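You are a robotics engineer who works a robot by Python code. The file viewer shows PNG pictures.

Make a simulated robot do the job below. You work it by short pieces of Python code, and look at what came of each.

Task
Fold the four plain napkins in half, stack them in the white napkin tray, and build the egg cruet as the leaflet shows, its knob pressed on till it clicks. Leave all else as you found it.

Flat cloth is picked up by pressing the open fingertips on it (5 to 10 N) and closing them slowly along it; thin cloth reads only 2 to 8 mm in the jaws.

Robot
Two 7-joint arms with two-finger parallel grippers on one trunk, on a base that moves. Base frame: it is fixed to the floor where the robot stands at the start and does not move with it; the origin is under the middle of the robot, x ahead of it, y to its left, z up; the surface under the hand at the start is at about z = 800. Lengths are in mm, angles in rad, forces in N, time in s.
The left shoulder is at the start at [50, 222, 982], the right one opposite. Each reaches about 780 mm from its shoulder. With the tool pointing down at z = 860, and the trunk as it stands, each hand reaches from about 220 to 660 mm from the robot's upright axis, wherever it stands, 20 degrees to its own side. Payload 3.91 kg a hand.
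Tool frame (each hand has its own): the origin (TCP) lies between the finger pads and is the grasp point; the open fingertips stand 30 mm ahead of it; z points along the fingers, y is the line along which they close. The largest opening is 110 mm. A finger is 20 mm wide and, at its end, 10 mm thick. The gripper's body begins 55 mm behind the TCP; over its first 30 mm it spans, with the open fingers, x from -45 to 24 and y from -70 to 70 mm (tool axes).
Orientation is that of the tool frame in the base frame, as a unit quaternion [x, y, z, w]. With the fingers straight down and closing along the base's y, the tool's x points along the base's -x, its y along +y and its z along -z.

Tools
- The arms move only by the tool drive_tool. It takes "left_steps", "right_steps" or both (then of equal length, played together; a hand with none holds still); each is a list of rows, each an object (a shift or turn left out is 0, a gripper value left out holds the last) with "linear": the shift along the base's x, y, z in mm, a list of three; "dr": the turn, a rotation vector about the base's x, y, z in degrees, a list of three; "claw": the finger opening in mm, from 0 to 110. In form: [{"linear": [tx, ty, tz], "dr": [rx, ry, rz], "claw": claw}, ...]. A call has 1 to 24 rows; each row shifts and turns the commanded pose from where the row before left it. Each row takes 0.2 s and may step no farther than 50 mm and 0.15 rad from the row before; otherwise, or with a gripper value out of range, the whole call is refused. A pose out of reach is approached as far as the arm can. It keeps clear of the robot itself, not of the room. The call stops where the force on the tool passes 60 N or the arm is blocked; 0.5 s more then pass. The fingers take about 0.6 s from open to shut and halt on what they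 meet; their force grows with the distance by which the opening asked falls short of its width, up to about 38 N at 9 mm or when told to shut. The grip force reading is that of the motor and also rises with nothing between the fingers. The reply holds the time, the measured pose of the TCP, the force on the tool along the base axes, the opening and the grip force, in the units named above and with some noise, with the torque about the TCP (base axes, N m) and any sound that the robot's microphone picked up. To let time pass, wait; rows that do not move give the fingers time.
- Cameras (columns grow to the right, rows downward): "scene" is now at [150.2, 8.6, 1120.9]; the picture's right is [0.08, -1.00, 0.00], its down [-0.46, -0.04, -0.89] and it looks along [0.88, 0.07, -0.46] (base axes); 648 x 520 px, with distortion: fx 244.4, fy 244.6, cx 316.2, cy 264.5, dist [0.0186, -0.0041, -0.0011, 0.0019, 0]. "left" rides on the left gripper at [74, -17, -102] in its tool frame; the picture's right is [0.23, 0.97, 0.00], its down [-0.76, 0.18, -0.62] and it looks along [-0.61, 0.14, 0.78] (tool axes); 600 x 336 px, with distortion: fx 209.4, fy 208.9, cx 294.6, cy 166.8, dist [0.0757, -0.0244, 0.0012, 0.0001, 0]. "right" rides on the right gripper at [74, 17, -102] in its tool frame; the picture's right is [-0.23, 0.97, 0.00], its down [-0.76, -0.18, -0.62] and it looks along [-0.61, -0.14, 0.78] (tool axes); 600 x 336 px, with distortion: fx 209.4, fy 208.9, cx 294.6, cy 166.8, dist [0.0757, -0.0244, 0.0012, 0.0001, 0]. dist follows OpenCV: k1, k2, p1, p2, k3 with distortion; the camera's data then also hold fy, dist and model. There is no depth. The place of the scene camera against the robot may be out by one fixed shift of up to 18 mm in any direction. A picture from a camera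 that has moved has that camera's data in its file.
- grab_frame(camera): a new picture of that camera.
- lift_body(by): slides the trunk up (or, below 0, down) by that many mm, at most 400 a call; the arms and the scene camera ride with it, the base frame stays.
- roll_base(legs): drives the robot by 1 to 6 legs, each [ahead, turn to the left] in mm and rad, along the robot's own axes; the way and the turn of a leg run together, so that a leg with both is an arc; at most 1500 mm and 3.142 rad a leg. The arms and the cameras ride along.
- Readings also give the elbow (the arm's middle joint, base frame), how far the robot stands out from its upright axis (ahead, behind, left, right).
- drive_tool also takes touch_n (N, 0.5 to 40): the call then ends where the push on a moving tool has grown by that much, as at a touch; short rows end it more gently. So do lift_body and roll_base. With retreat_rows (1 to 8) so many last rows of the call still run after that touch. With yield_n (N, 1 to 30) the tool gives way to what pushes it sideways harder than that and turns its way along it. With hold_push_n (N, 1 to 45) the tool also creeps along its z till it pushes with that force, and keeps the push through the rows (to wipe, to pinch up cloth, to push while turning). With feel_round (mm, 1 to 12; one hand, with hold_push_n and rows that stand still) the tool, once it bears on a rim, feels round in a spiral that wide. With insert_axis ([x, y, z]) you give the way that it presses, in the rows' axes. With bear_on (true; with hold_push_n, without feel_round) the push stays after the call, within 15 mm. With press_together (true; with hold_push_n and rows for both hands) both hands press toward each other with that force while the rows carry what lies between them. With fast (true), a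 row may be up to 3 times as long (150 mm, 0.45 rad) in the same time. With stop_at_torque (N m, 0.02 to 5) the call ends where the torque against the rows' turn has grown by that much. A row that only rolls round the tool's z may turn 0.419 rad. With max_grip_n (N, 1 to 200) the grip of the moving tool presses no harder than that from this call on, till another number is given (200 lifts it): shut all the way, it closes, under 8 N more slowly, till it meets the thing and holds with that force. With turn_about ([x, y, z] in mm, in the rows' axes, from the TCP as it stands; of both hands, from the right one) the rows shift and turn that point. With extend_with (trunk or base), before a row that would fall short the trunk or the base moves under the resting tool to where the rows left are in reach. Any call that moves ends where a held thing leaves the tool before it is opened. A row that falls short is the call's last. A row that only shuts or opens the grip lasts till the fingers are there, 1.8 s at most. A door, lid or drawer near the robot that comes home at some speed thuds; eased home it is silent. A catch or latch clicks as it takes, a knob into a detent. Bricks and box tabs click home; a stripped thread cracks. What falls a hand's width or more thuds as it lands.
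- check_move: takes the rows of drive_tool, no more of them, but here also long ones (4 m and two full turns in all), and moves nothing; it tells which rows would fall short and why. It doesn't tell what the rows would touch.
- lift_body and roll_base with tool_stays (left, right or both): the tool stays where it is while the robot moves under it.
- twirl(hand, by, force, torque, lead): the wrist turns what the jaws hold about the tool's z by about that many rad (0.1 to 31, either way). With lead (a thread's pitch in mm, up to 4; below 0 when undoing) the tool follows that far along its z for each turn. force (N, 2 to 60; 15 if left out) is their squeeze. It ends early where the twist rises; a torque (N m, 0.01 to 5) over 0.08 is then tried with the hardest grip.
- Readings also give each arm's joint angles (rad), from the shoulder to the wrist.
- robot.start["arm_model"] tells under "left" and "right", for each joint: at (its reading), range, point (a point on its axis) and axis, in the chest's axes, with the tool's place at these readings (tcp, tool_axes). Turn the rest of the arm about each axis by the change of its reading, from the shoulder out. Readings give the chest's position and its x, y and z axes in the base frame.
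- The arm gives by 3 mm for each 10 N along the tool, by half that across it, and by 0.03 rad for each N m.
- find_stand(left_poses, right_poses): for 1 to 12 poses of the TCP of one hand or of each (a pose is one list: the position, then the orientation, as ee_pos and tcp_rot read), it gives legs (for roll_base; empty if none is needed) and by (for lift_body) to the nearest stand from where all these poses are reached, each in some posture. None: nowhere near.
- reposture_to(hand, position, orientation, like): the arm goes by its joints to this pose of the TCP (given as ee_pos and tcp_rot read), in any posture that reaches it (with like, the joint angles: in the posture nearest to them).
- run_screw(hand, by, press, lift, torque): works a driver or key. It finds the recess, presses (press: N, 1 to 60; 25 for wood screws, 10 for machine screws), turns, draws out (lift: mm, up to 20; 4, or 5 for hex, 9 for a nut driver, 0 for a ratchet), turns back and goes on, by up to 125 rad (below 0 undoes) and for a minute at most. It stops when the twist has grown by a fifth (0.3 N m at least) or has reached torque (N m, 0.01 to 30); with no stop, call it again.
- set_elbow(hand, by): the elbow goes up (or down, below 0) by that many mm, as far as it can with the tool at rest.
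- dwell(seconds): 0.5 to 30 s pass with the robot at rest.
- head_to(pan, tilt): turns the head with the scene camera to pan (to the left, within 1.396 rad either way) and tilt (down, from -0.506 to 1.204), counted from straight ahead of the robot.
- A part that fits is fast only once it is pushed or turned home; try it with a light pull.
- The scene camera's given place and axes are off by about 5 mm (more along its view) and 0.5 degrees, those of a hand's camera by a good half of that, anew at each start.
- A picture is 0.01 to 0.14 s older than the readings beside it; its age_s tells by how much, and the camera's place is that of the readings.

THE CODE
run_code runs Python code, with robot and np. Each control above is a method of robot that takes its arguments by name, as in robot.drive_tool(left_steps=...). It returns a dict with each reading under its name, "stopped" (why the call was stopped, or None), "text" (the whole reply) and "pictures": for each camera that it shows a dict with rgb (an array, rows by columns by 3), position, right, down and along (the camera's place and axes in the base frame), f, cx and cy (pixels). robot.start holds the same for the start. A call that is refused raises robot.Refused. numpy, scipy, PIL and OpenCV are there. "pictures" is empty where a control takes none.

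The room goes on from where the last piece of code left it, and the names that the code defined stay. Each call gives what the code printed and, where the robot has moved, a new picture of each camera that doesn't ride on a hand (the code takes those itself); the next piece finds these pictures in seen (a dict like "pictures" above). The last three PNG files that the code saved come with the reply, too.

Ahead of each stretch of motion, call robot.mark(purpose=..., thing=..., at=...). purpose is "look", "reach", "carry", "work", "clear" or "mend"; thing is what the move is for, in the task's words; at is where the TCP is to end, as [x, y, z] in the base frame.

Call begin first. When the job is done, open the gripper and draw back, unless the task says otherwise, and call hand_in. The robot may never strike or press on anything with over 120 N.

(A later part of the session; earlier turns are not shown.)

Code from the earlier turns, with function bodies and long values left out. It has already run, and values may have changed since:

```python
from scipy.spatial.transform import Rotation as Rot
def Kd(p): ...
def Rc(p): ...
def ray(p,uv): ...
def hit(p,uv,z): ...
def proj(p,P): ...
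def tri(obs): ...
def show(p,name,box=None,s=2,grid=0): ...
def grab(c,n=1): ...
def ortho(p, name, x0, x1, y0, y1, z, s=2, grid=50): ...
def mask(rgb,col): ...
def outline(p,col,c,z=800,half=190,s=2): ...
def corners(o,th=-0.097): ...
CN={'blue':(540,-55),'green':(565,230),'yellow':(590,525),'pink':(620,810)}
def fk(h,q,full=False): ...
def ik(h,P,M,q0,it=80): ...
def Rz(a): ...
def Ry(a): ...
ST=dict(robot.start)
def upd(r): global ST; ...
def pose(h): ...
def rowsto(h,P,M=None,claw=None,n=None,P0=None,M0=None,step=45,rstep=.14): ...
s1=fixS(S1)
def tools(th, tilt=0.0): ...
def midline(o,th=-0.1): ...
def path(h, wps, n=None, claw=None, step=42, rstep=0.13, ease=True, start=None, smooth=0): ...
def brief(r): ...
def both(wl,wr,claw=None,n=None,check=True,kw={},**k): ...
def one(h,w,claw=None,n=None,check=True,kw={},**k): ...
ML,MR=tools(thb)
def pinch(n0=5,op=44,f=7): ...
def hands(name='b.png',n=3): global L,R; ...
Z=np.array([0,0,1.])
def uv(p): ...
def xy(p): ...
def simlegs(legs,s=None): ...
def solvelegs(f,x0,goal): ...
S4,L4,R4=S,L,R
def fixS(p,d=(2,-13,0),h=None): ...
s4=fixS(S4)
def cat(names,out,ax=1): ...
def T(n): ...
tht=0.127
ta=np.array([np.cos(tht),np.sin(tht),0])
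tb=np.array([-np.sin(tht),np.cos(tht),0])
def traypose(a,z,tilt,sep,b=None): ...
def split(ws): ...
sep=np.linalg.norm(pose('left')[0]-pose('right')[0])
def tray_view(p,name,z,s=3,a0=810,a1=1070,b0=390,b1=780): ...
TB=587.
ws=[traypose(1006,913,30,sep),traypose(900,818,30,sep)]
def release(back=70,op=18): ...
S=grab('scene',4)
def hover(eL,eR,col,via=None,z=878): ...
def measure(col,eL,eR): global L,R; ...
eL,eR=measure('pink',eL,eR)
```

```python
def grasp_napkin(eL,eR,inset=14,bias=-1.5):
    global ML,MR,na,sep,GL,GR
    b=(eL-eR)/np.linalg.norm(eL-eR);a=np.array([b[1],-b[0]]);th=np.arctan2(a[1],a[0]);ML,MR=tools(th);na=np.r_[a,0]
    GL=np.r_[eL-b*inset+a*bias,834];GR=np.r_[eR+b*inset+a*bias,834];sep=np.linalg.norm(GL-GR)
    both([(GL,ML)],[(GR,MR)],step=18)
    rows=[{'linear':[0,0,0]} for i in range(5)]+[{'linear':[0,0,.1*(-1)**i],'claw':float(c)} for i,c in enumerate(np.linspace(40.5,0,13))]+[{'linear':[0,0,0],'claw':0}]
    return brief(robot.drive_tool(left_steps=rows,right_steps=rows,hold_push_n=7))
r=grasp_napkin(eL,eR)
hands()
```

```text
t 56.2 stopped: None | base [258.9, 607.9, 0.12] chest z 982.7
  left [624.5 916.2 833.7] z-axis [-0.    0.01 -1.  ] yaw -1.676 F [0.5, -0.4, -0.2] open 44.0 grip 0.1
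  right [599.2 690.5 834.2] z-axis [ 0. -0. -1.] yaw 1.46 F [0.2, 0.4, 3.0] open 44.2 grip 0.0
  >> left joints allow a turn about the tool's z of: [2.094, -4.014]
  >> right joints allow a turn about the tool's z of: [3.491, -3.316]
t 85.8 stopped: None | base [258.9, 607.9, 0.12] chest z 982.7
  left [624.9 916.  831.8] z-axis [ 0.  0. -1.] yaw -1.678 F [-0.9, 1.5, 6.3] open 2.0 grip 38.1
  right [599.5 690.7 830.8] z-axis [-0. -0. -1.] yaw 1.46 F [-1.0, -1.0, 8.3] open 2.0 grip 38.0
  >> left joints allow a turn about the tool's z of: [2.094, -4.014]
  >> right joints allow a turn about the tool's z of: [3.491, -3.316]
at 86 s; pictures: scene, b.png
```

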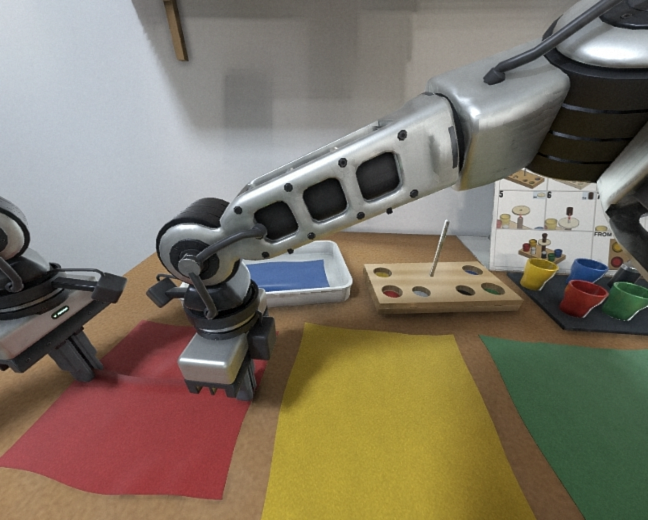

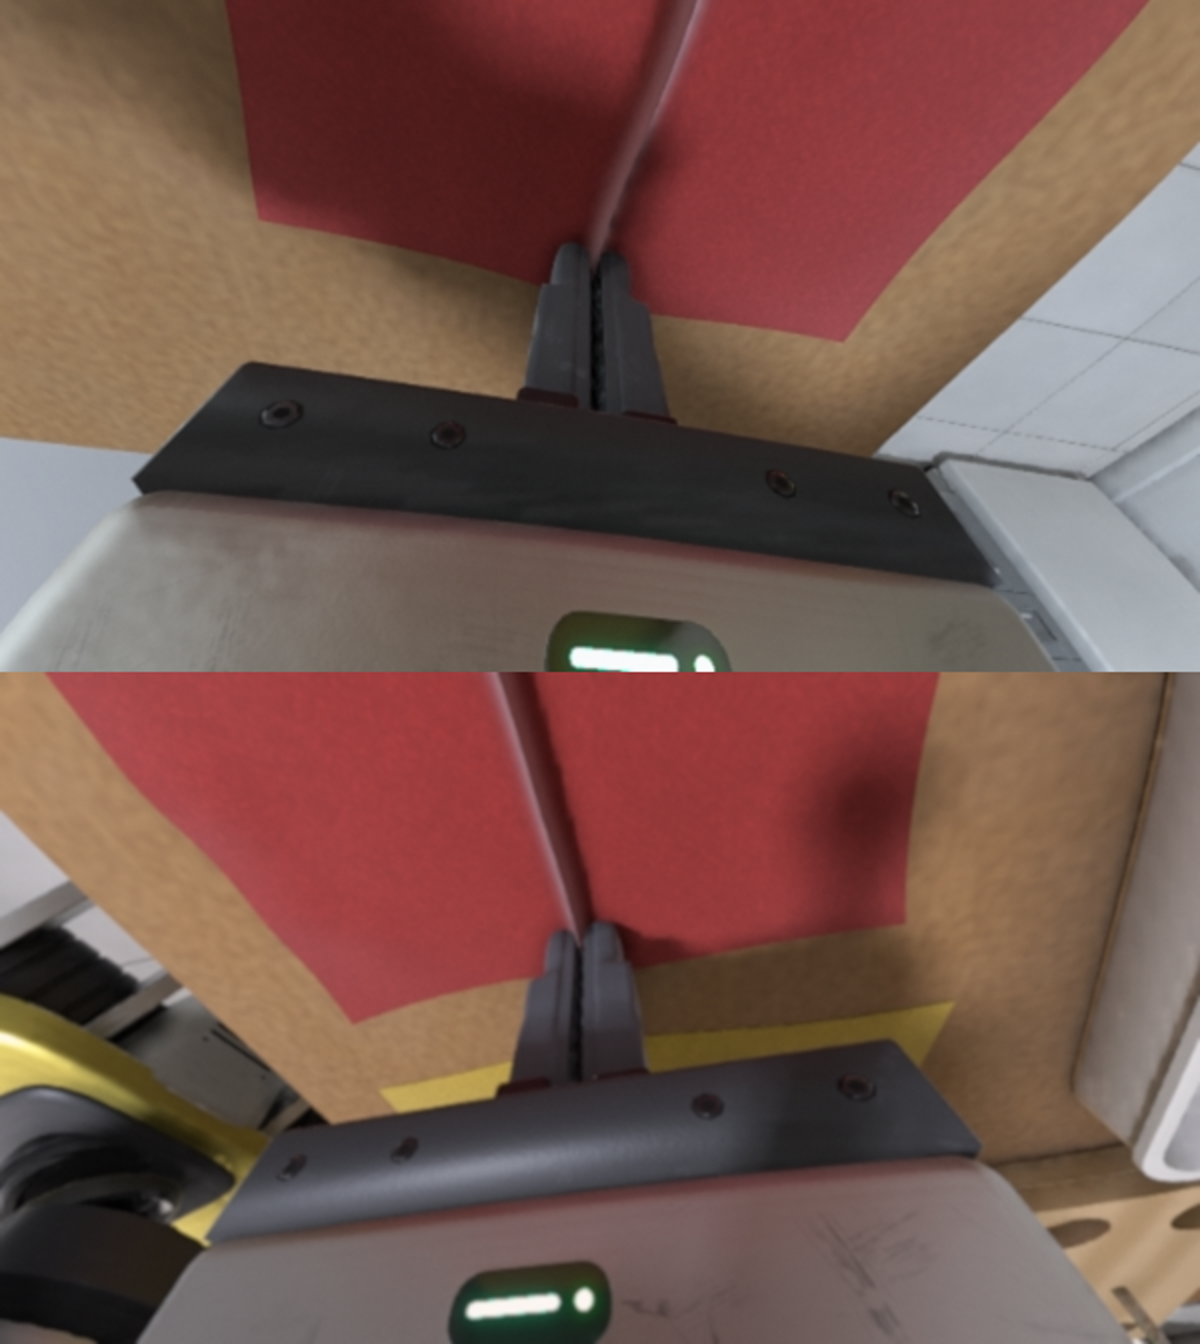

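```python
def pairstate():
    (pl,ml),(pr,mr)=pose('left'),pose('right');c=(pl+30*ml[:,2]+pr+30*mr[:,2])/2;d=pl-pr;th=np.arctan2(-d[0],d[1])
    za=(ml[:,2]+mr[:,2])/2;tilt=np.degrees(np.arctan2(za@[np.cos(th),np.sin(th),0],-za[2]));return np.r_[c,th,tilt]
def pairposes(s,sep):
    ML,MR=tools(s[3],np.radians(s[4]));c=s[:3]-30*ML[:,2];b=np.array([-np.sin(s[3]),np.cos(s[3]),0]);return (c+b*sep/2,ML),(c-b*sep/2,MR)
def traystate(a,z,tilt): return np.r_[ta*a+tb*TB+Z*z,tht,tilt]
def pairrows(ws,sep,steps,dz0=0,smooth=2):
    W=np.array([pairstate()]+list(ws));steps=np.broadcast_to(steps,len(ws))
    seg=[max(np.linalg.norm(W[i+1,:3]-W[i,:3])/steps[i],abs(W[i+1,3]-W[i,3])/.08,abs(W[i+1,4]-W[i,4])/5) for i in range(len(ws))]
    Tt=np.r_[0,np.cumsum(seg)];n=min(24,int(np.ceil(Tt[-1]))+1);w=np.ones(n);w[0]=w[-1]=.5;s=np.r_[0,np.cumsum(w)]/w.sum()*Tt[-1]
    Q=np.array([np.interp(s,Tt,W[:,k]) for k in range(5)]).T
    for _ in range(smooth):Q[1:-1]=(Q[:-2]+2*Q[1:-1]+Q[2:])/4
    out=[]
    for k,h in enumerate(('left','right')):
        P,M=pose(h);P=P-Z*dz0;rows=[]
        for q in Q[1:]:
            P1,M1=pairposes(q,sep)[k];rows.append({'linear':(P1-P).tolist(),'dr':np.degrees(Rot.from_matrix(M1@M.T).as_rotvec()).tolist()});P,M=P1,M1
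        out.append(rows)
    return out
def pairgo(ws,sep,steps,**k):
    a,b=pairrows(ws,sep,steps,**k);c=robot.check_move(left_steps=a,right_steps=b)['text']
    if 'every row is in reach' not in c: print(c);raise RuntimeError('reach')
    return brief(robot.drive_tool(left_steps=a,right_steps=b))
def fold_and_carry(col,dz):
    s=pairstate();up=s.copy();up[2]=935;up[4]=0
    robot.mark(purpose="carry",thing=col+" napkin, folding it, to the napkin tray",at=traypose(900,818+dz,30,sep)[0][0].tolist())
    return pairgo([up,traystate(830,975,10),traystate(930,968,20),traystate(1018,935+dz,30)],sep,[22,34,30,24],dz0=3.3)
r=fold_and_carry('red',4)
S=grab('scene',4);show(S,'a.png',(120,120,480,360),4);hands()
```

```text
t 90.4 stopped: None | base [258.8, 607.9, 0.12] chest z 981.9
  left [906.3 822.  965.2] z-axis [ 0.5   0.07 -0.86] yaw -1.44 F [1.0, 1.1, 0.5] open 2.0 grip 37.9
  right [935.4 596.4 965.4] z-axis [ 0.5   0.06 -0.86] yaw 1.695 F [-2.8, -0.2, 0.9] open 2.0 grip 38.3
  >> left joints allow a turn about the tool's z of: [1.92, -4.014]
  >> right joints allow a turn about the tool's z of: [4.014, -1.92]
at 91 s; pictures: scene, a.png, b.png
```

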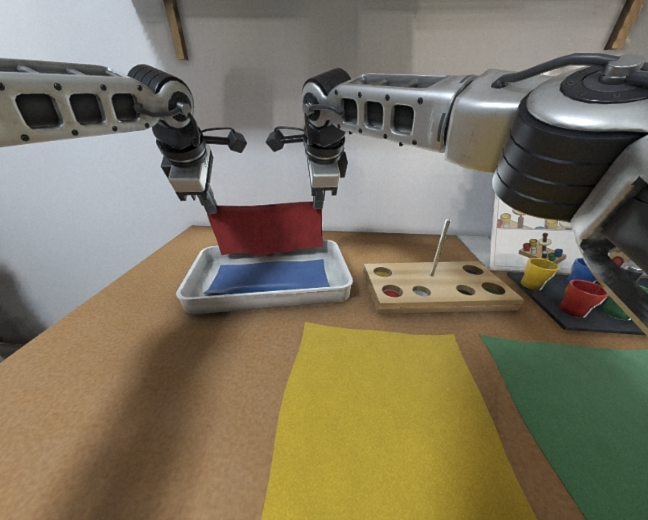

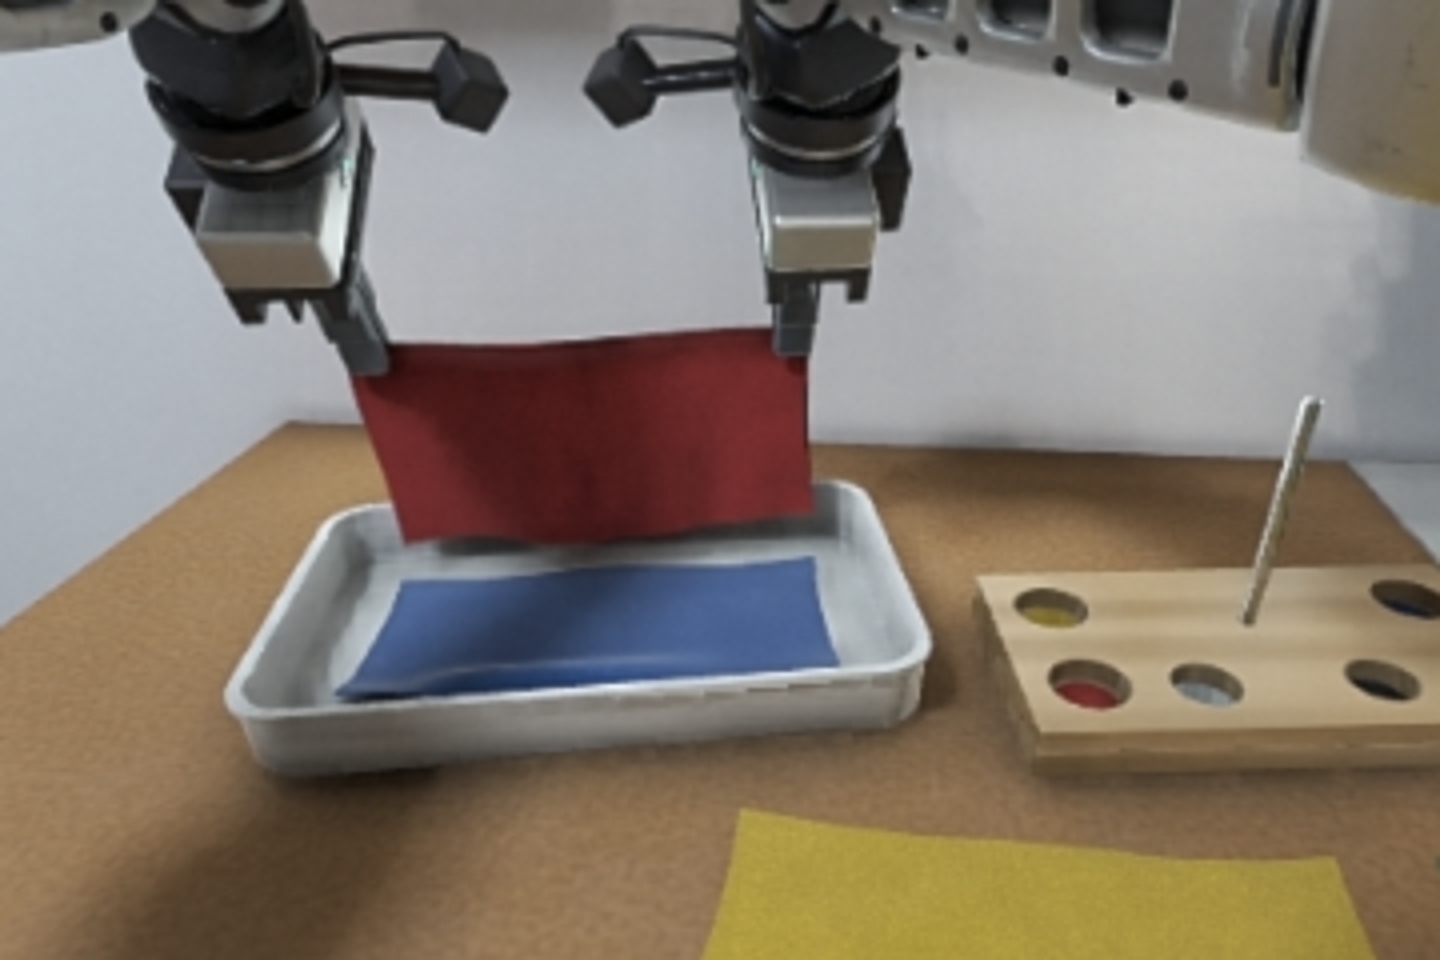

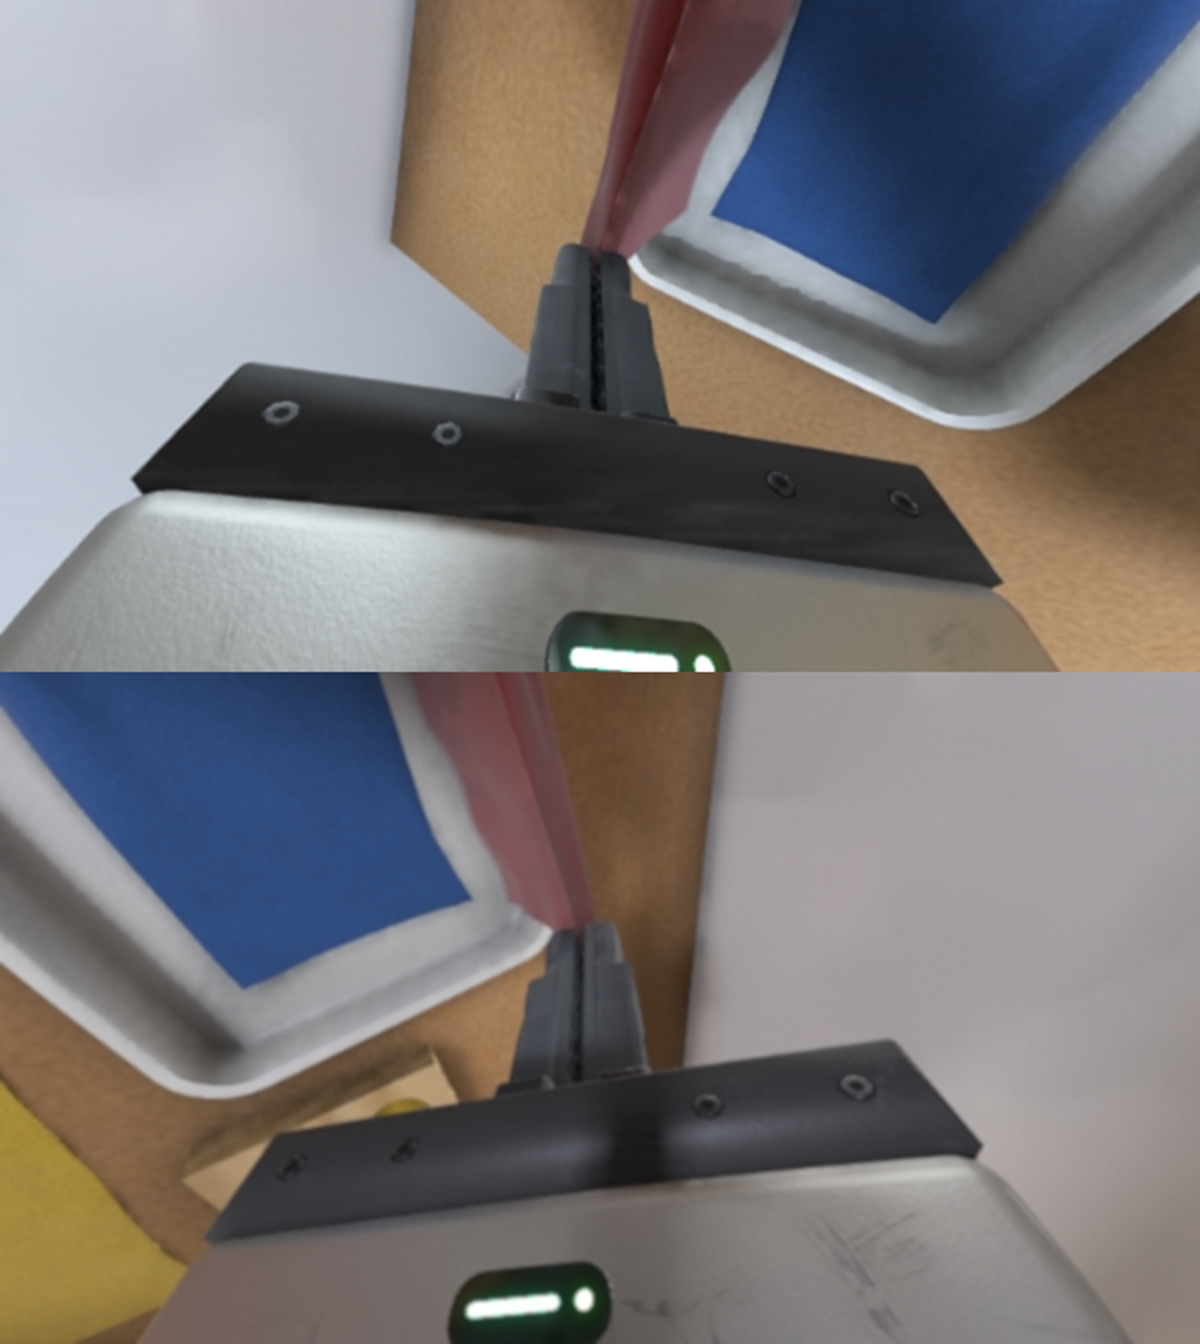

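```python
def lay(col,dz):
    ws=[traypose(1006,913+dz,30,sep),traypose(900,818+dz,30,sep)]
    both(*split(ws),step=14,smooth=1)
    robot.mark(purpose="clear",thing=col+" napkin",at=(pose('left')[0]-70*pose('left')[1][:,2]).tolist())
    release()
    global S
    S=grab('scene',4);show(S,'a.png',(120,170,400,350),5);hands()
    tray_view(L,T('1'),806+dz,b0=600);tray_view(R,T('2'),806+dz,b1=600);cat([T('1'),T('2')],'c.png')
lay('red',4)
```

```text
t 95.3 stopped: None | base [258.9, 607.9, 0.12] chest z 981.8
  left [789.1 807.  849. ] z-axis [ 0.49  0.06 -0.87] yaw -1.44 F [2.1, 0.8, 2.5] open 2.0 grip 38.0
  right [818.1 581.9 848.3] z-axis [ 0.5   0.06 -0.87] yaw 1.695 F [0.9, 0.2, 1.8] open 2.0 grip 38.1
  >> left joints allow a turn about the tool's z of: [2.618, -3.316]
  >> right joints allow a turn about the tool's z of: [3.316, -2.618]
t 97.2 stopped: None | base [258.9, 607.9, 0.12] chest z 981.8
  left [754.8 803.4 909.3] z-axis [ 0.49  0.06 -0.87] yaw -1.437 F [0.7, 3.3, -0.4] open 18.1 grip 0.2
  right [783.5 578.1 909.4] z-axis [ 0.5   0.06 -0.86] yaw 1.695 F [0.1, -1.1, 0.0] open 17.9 grip 0.0
  >> left joints allow a turn about the tool's z of: [2.618, -3.316]
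  >> right joints allow a turn about the tool's z of: [3.316, -2.618]
at 97 s; pictures: scene, a.png, b.png, c.png
```

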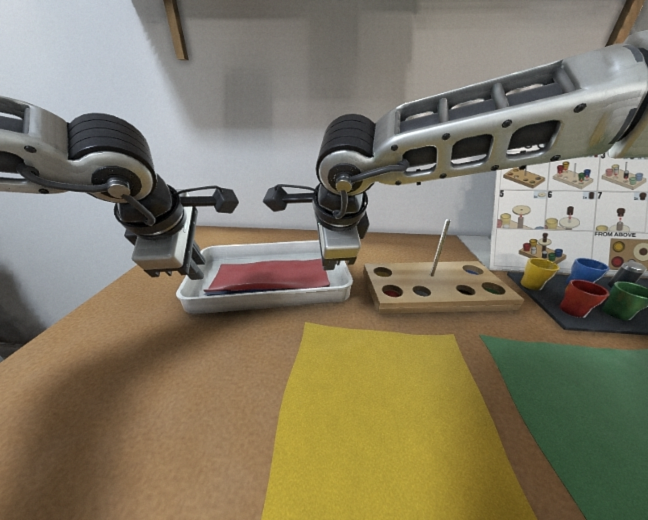

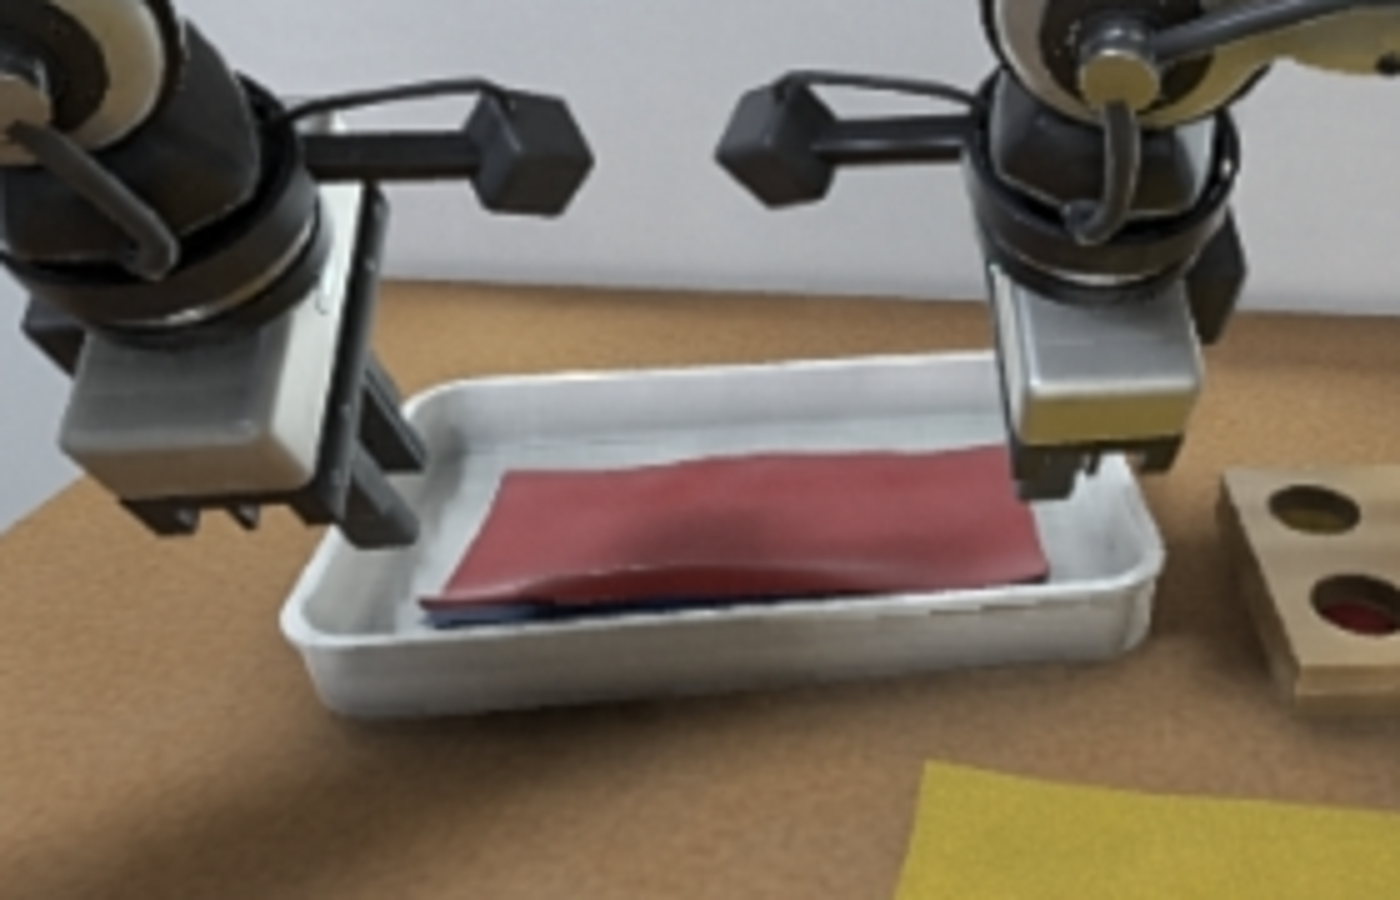

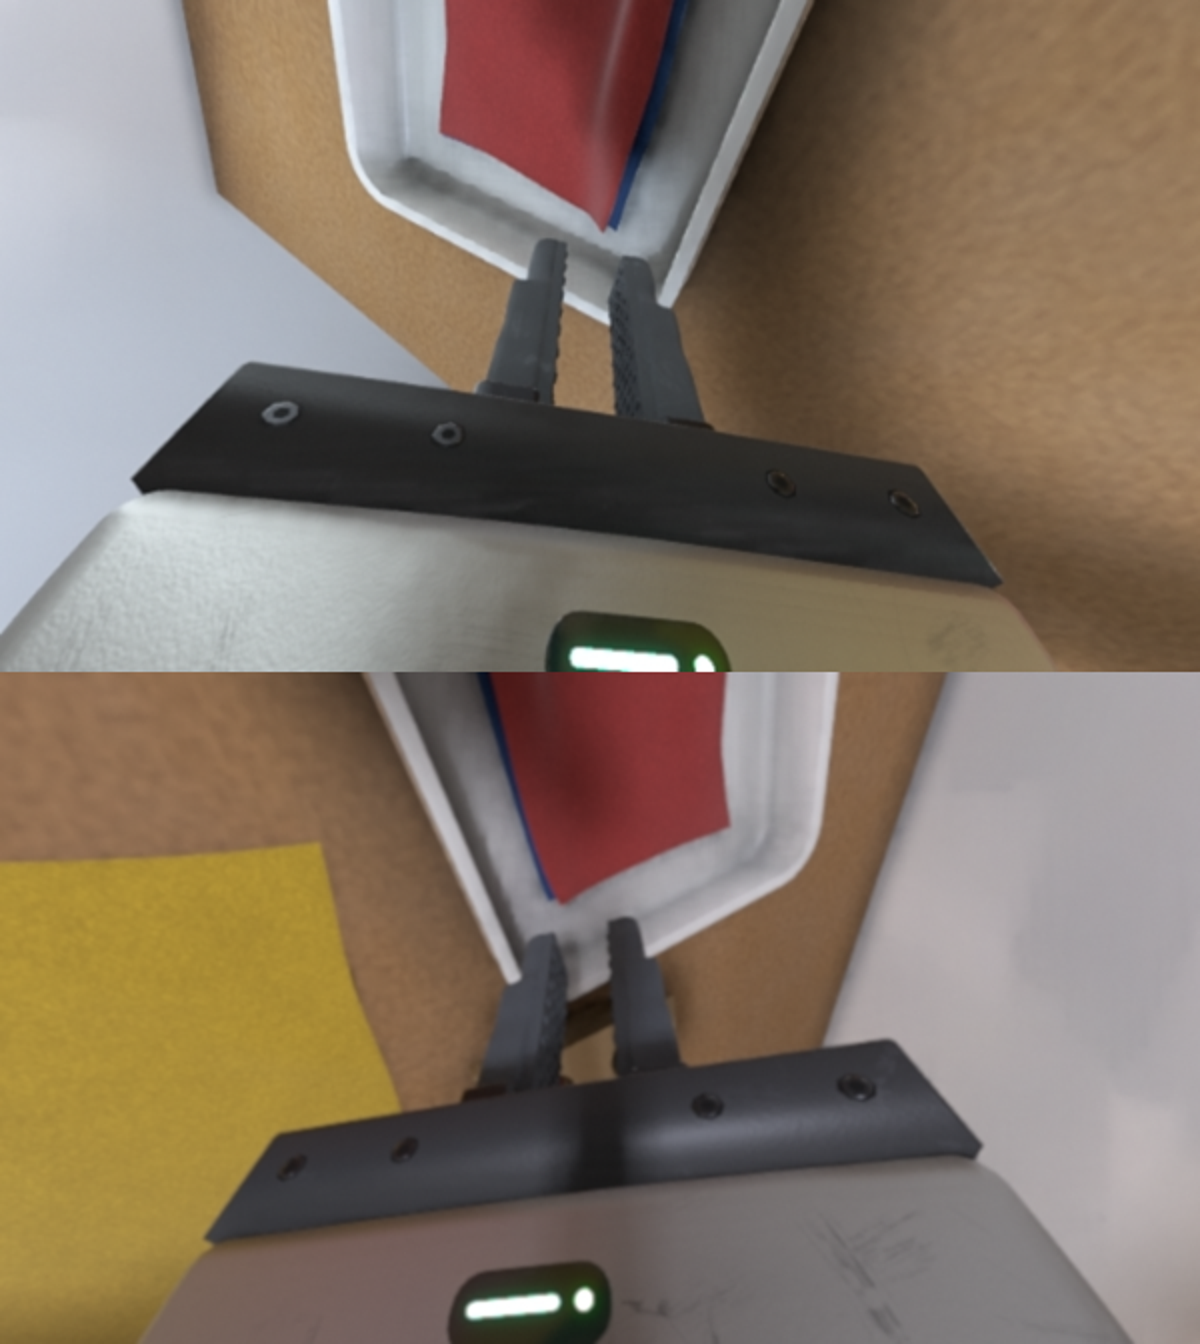

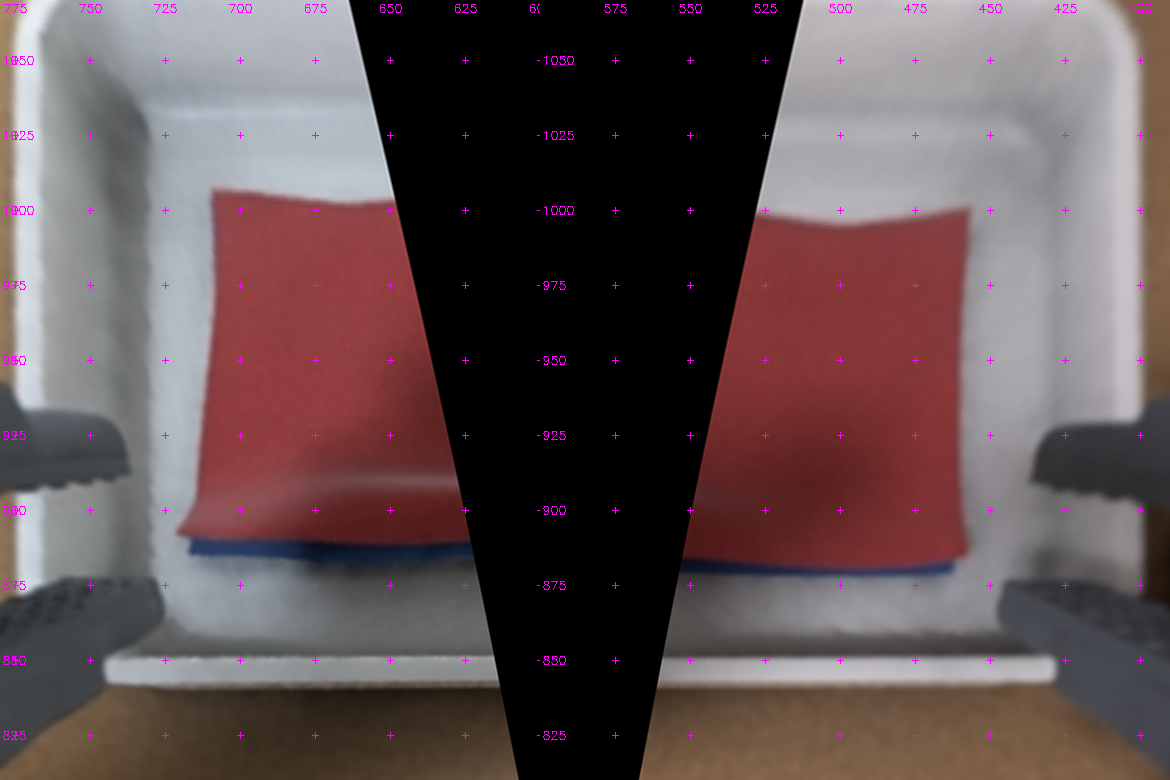

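```python
eL,eR=(601,637),(576,387)
hover(eL,eR,'yellow')
eL,eR=measure('yellow',eL,eR);print(np.linalg.norm(eL-eR));print(ST['text'])
```

```text
t 99.5 stopped: None | base [258.9, 607.9, 0.12] chest z 981.8
  left [599.5 626.3 878.1] z-axis [ 0.01 -0.   -1.  ] yaw -1.676 F [0.6, 0.2, 1.0] open 44.0 grip 0.0
  right [576.7 396.7 877.5] z-axis [-0.  0. -1.] yaw 1.473 F [0.8, 0.8, 0.5] open 44.0 grip 0.1
  >> left joints allow a turn about the tool's z of: [2.793, -4.189]
  >> right joints allow a turn about the tool's z of: [3.316, -2.793]
near [475.17 651.  ] far [726.17 621.67] len 252.7 edge mid [601.34 643.12]
near [455.5  400.33] far [695.5  371.33] len 241.7 edge mid [575.58 386.6 ]
257.80404309794045
time: 99.5
left_ee_pos: [599.5, 626.3, 878.1]
left_tcp_rot: [-0.669, 0.743, -0.003, 0.001]
left_ft_force: [0.6, 0.2, 1.0]
left_torque: [0.08, 0.2, -0.04]
left_opening: 44.0
left_grasp_force: 0.0
left_joint angles: [2.152, 0.182, -1.857, 1.845, -1.049, 1.283, -0.29]
left_elbow: [530.0, 898.0, 1140.0]
right_ee_pos: [576.7, 396.7, 877.5]
right_tcp_rot: [0.741, 0.672, 0.0, -0.002]
right_ft_force: [0.8, 0.8, 0.5]
right_torque: [0.0, 0.1, 0.07]
right_opening: 44.0
right_grasp_force: 0.1
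right_joint angles: [2.421, 1.204, -2.124, 2.382, -1.192, 1.545, -0.264]
right_elbow: [458.0, 133.0, 1067.0]
left joints allow a turn about the tool's z of: [2.793, -4.189]
right joints allow a turn about the tool's z of: [3.316, -2.793]
trunk travel left (down, up): [-224.0, 259.0]
robot x, y, heading: [258.9, 607.9, 0.12]
stands out: [400.0, 290.0, 320.0, 560.0]
chest position: [261.7, 607.2, 981.8]
chest axes: [[0.993, 0.1179, 0.0], [-0.1179, 0.993, -0.0001], [0.0, 0.0001, 1.0]]
head pan, tilt: [-0.12, 0.55]
at 100 s; pictures: scene, c.png
```

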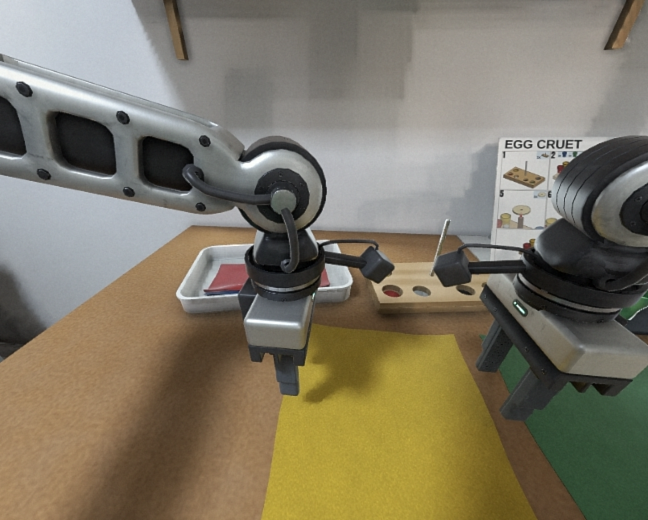

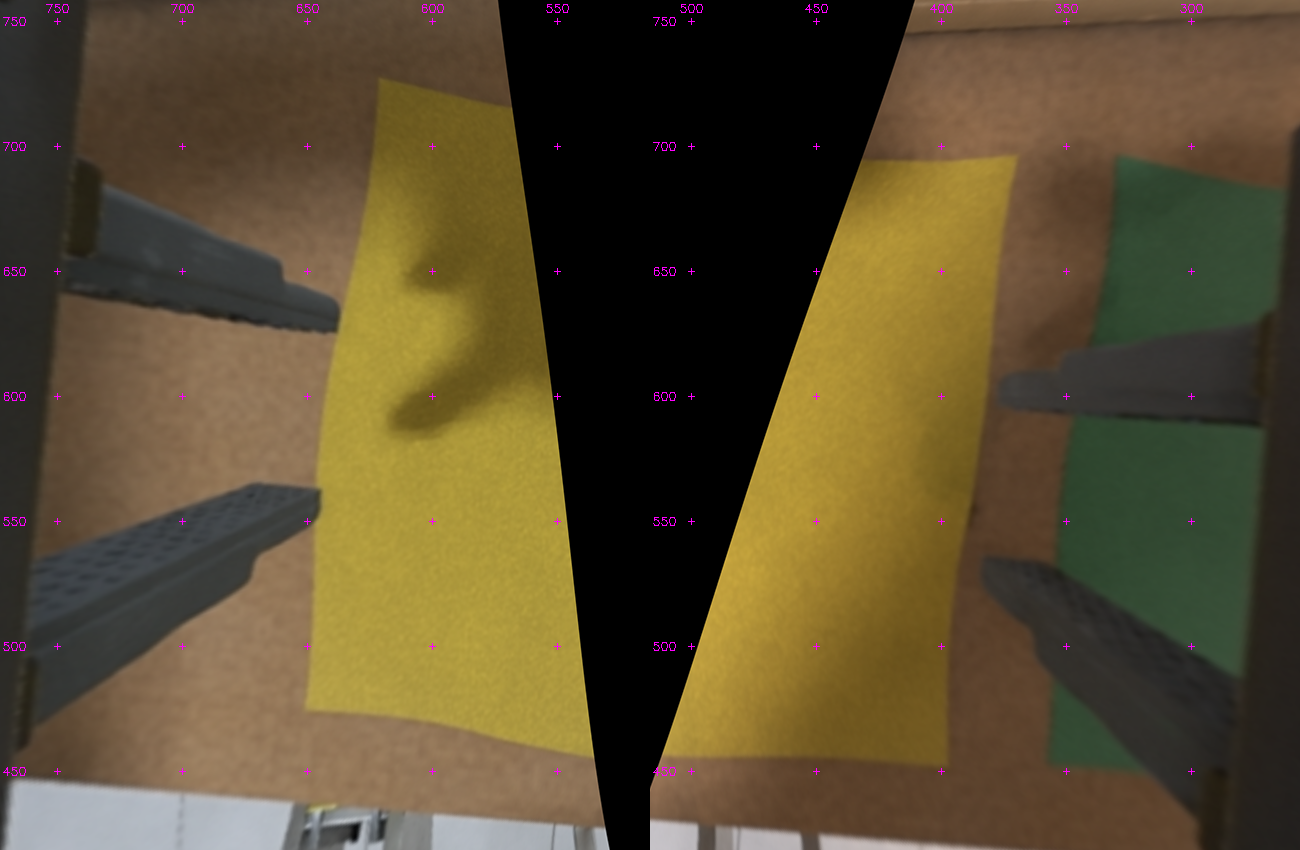

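```python
def grasp_napkin(eL,eR,inset=14,bias=-1.5):
    global ML,MR,na,sep,GL,GR
    b=(eL-eR)/np.linalg.norm(eL-eR);a=np.array([b[1],-b[0]]);th=np.arctan2(a[1],a[0]);ML,MR=tools(th);na=np.r_[a,0]
    GL=np.r_[eL-b*inset+a*bias,834];GR=np.r_[eR+b*inset+a*bias,834];sep=np.linalg.norm(GL-GR)
    both([(GL,ML)],[(GR,MR)],step=18)
    rows=[{'linear':[0,0,0]} for i in range(5)]+[{'linear':[0,0,0],'claw':float(c)} for c in (37,30,23,16,9,0)]
    return brief(robot.drive_tool(left_steps=rows,right_steps=rows,hold_push_n=7))
r=grasp_napkin(eL,eR)
hands()
```

```text
t 100.7 stopped: None | base [258.9, 607.9, 0.12] chest z 983.1
  left [599.2 629.3 834. ] z-axis [-0.    0.01 -1.  ] yaw -1.676 F [-2.4, 0.0, 2.5] open 44.0 grip 0.1
  right [576.2 400.8 834.6] z-axis [-0.  0. -1.] yaw 1.473 F [-0.7, -1.4, 2.9] open 44.0 grip 0.1
  >> left joints allow a turn about the tool's z of: [2.793, -4.014]
  >> right joints allow a turn about the tool's z of: [3.142, -2.793]
t 108.9 stopped: None | base [258.9, 607.9, 0.12] chest z 983.0
  left [599.  629.5 831.8] z-axis [ 0. -0. -1.] yaw -1.67 F [0.4, -1.4, 5.1] open 2.2 grip 13.1
  right [575.3 401.5 831. ] z-axis [ 0. -0. -1.] yaw 1.473 F [0.0, -1.7, 8.3] open 2.2 grip 13.7
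  >> left joints allow a turn about the tool's z of: [2.793, -4.014]
  >> right joints allow a turn about the tool's z of: [3.142, -2.793]
at 109 s; pictures: scene, b.png
```

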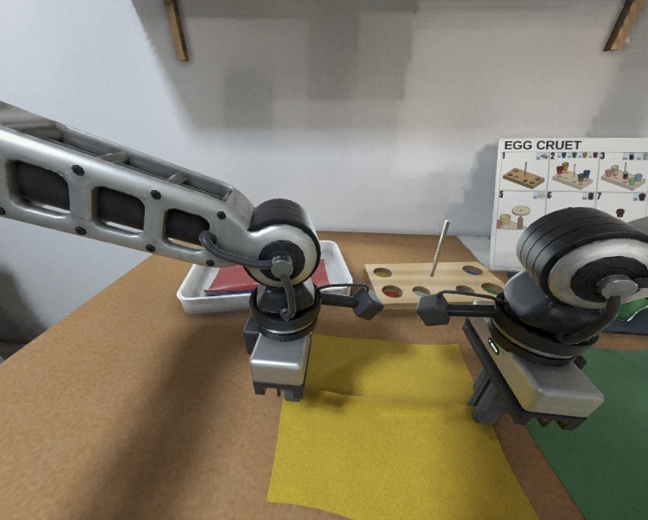

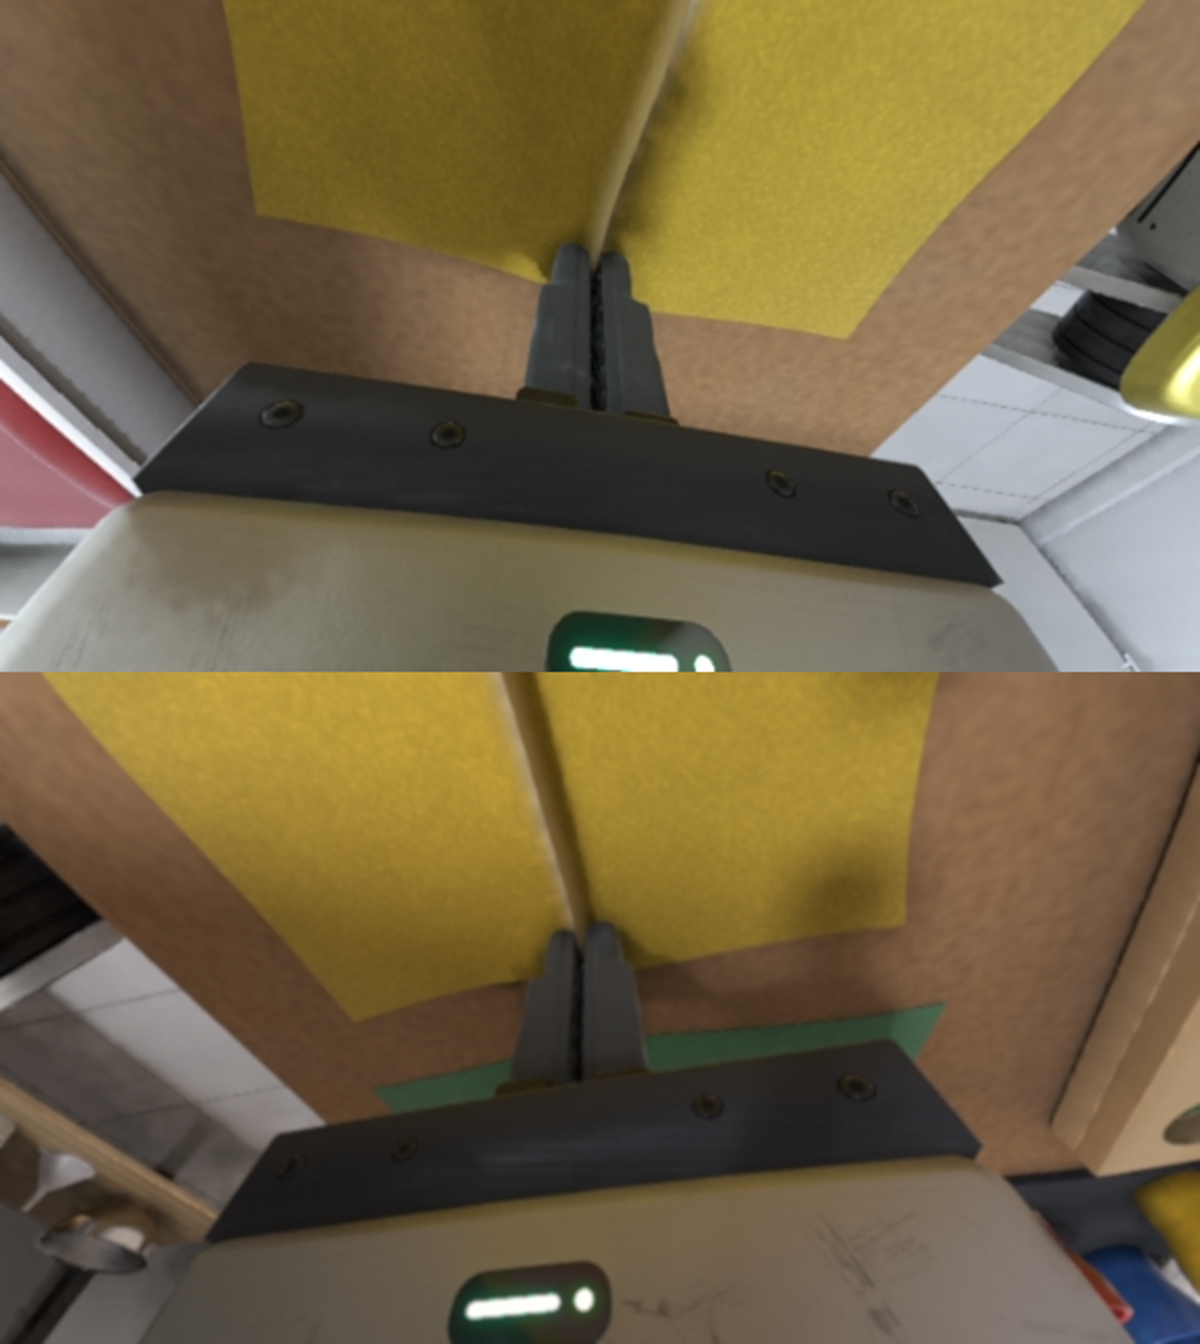

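```python
r=fold_and_carry('yellow',9)
S=grab('scene',4);show(S,'a.png',(120,120,480,360),4);hands()
```

```text
t 114.0 stopped: None | base [258.9, 607.9, 0.12] chest z 981.7
  left [905.6 823.4 969.9] z-axis [ 0.49  0.07 -0.87] yaw -1.446 F [1.6, -0.2, -0.1] open 2.2 grip 13.8
  right [935.2 595.4 971.4] z-axis [ 0.49  0.07 -0.87] yaw 1.702 F [-0.6, 0.0, 1.7] open 2.2 grip 13.5
  >> left joints allow a turn about the tool's z of: [1.92, -4.014]
  >> right joints allow a turn about the tool's z of: [4.014, -1.92]
at 115 s; pictures: scene, a.png, b.png
```

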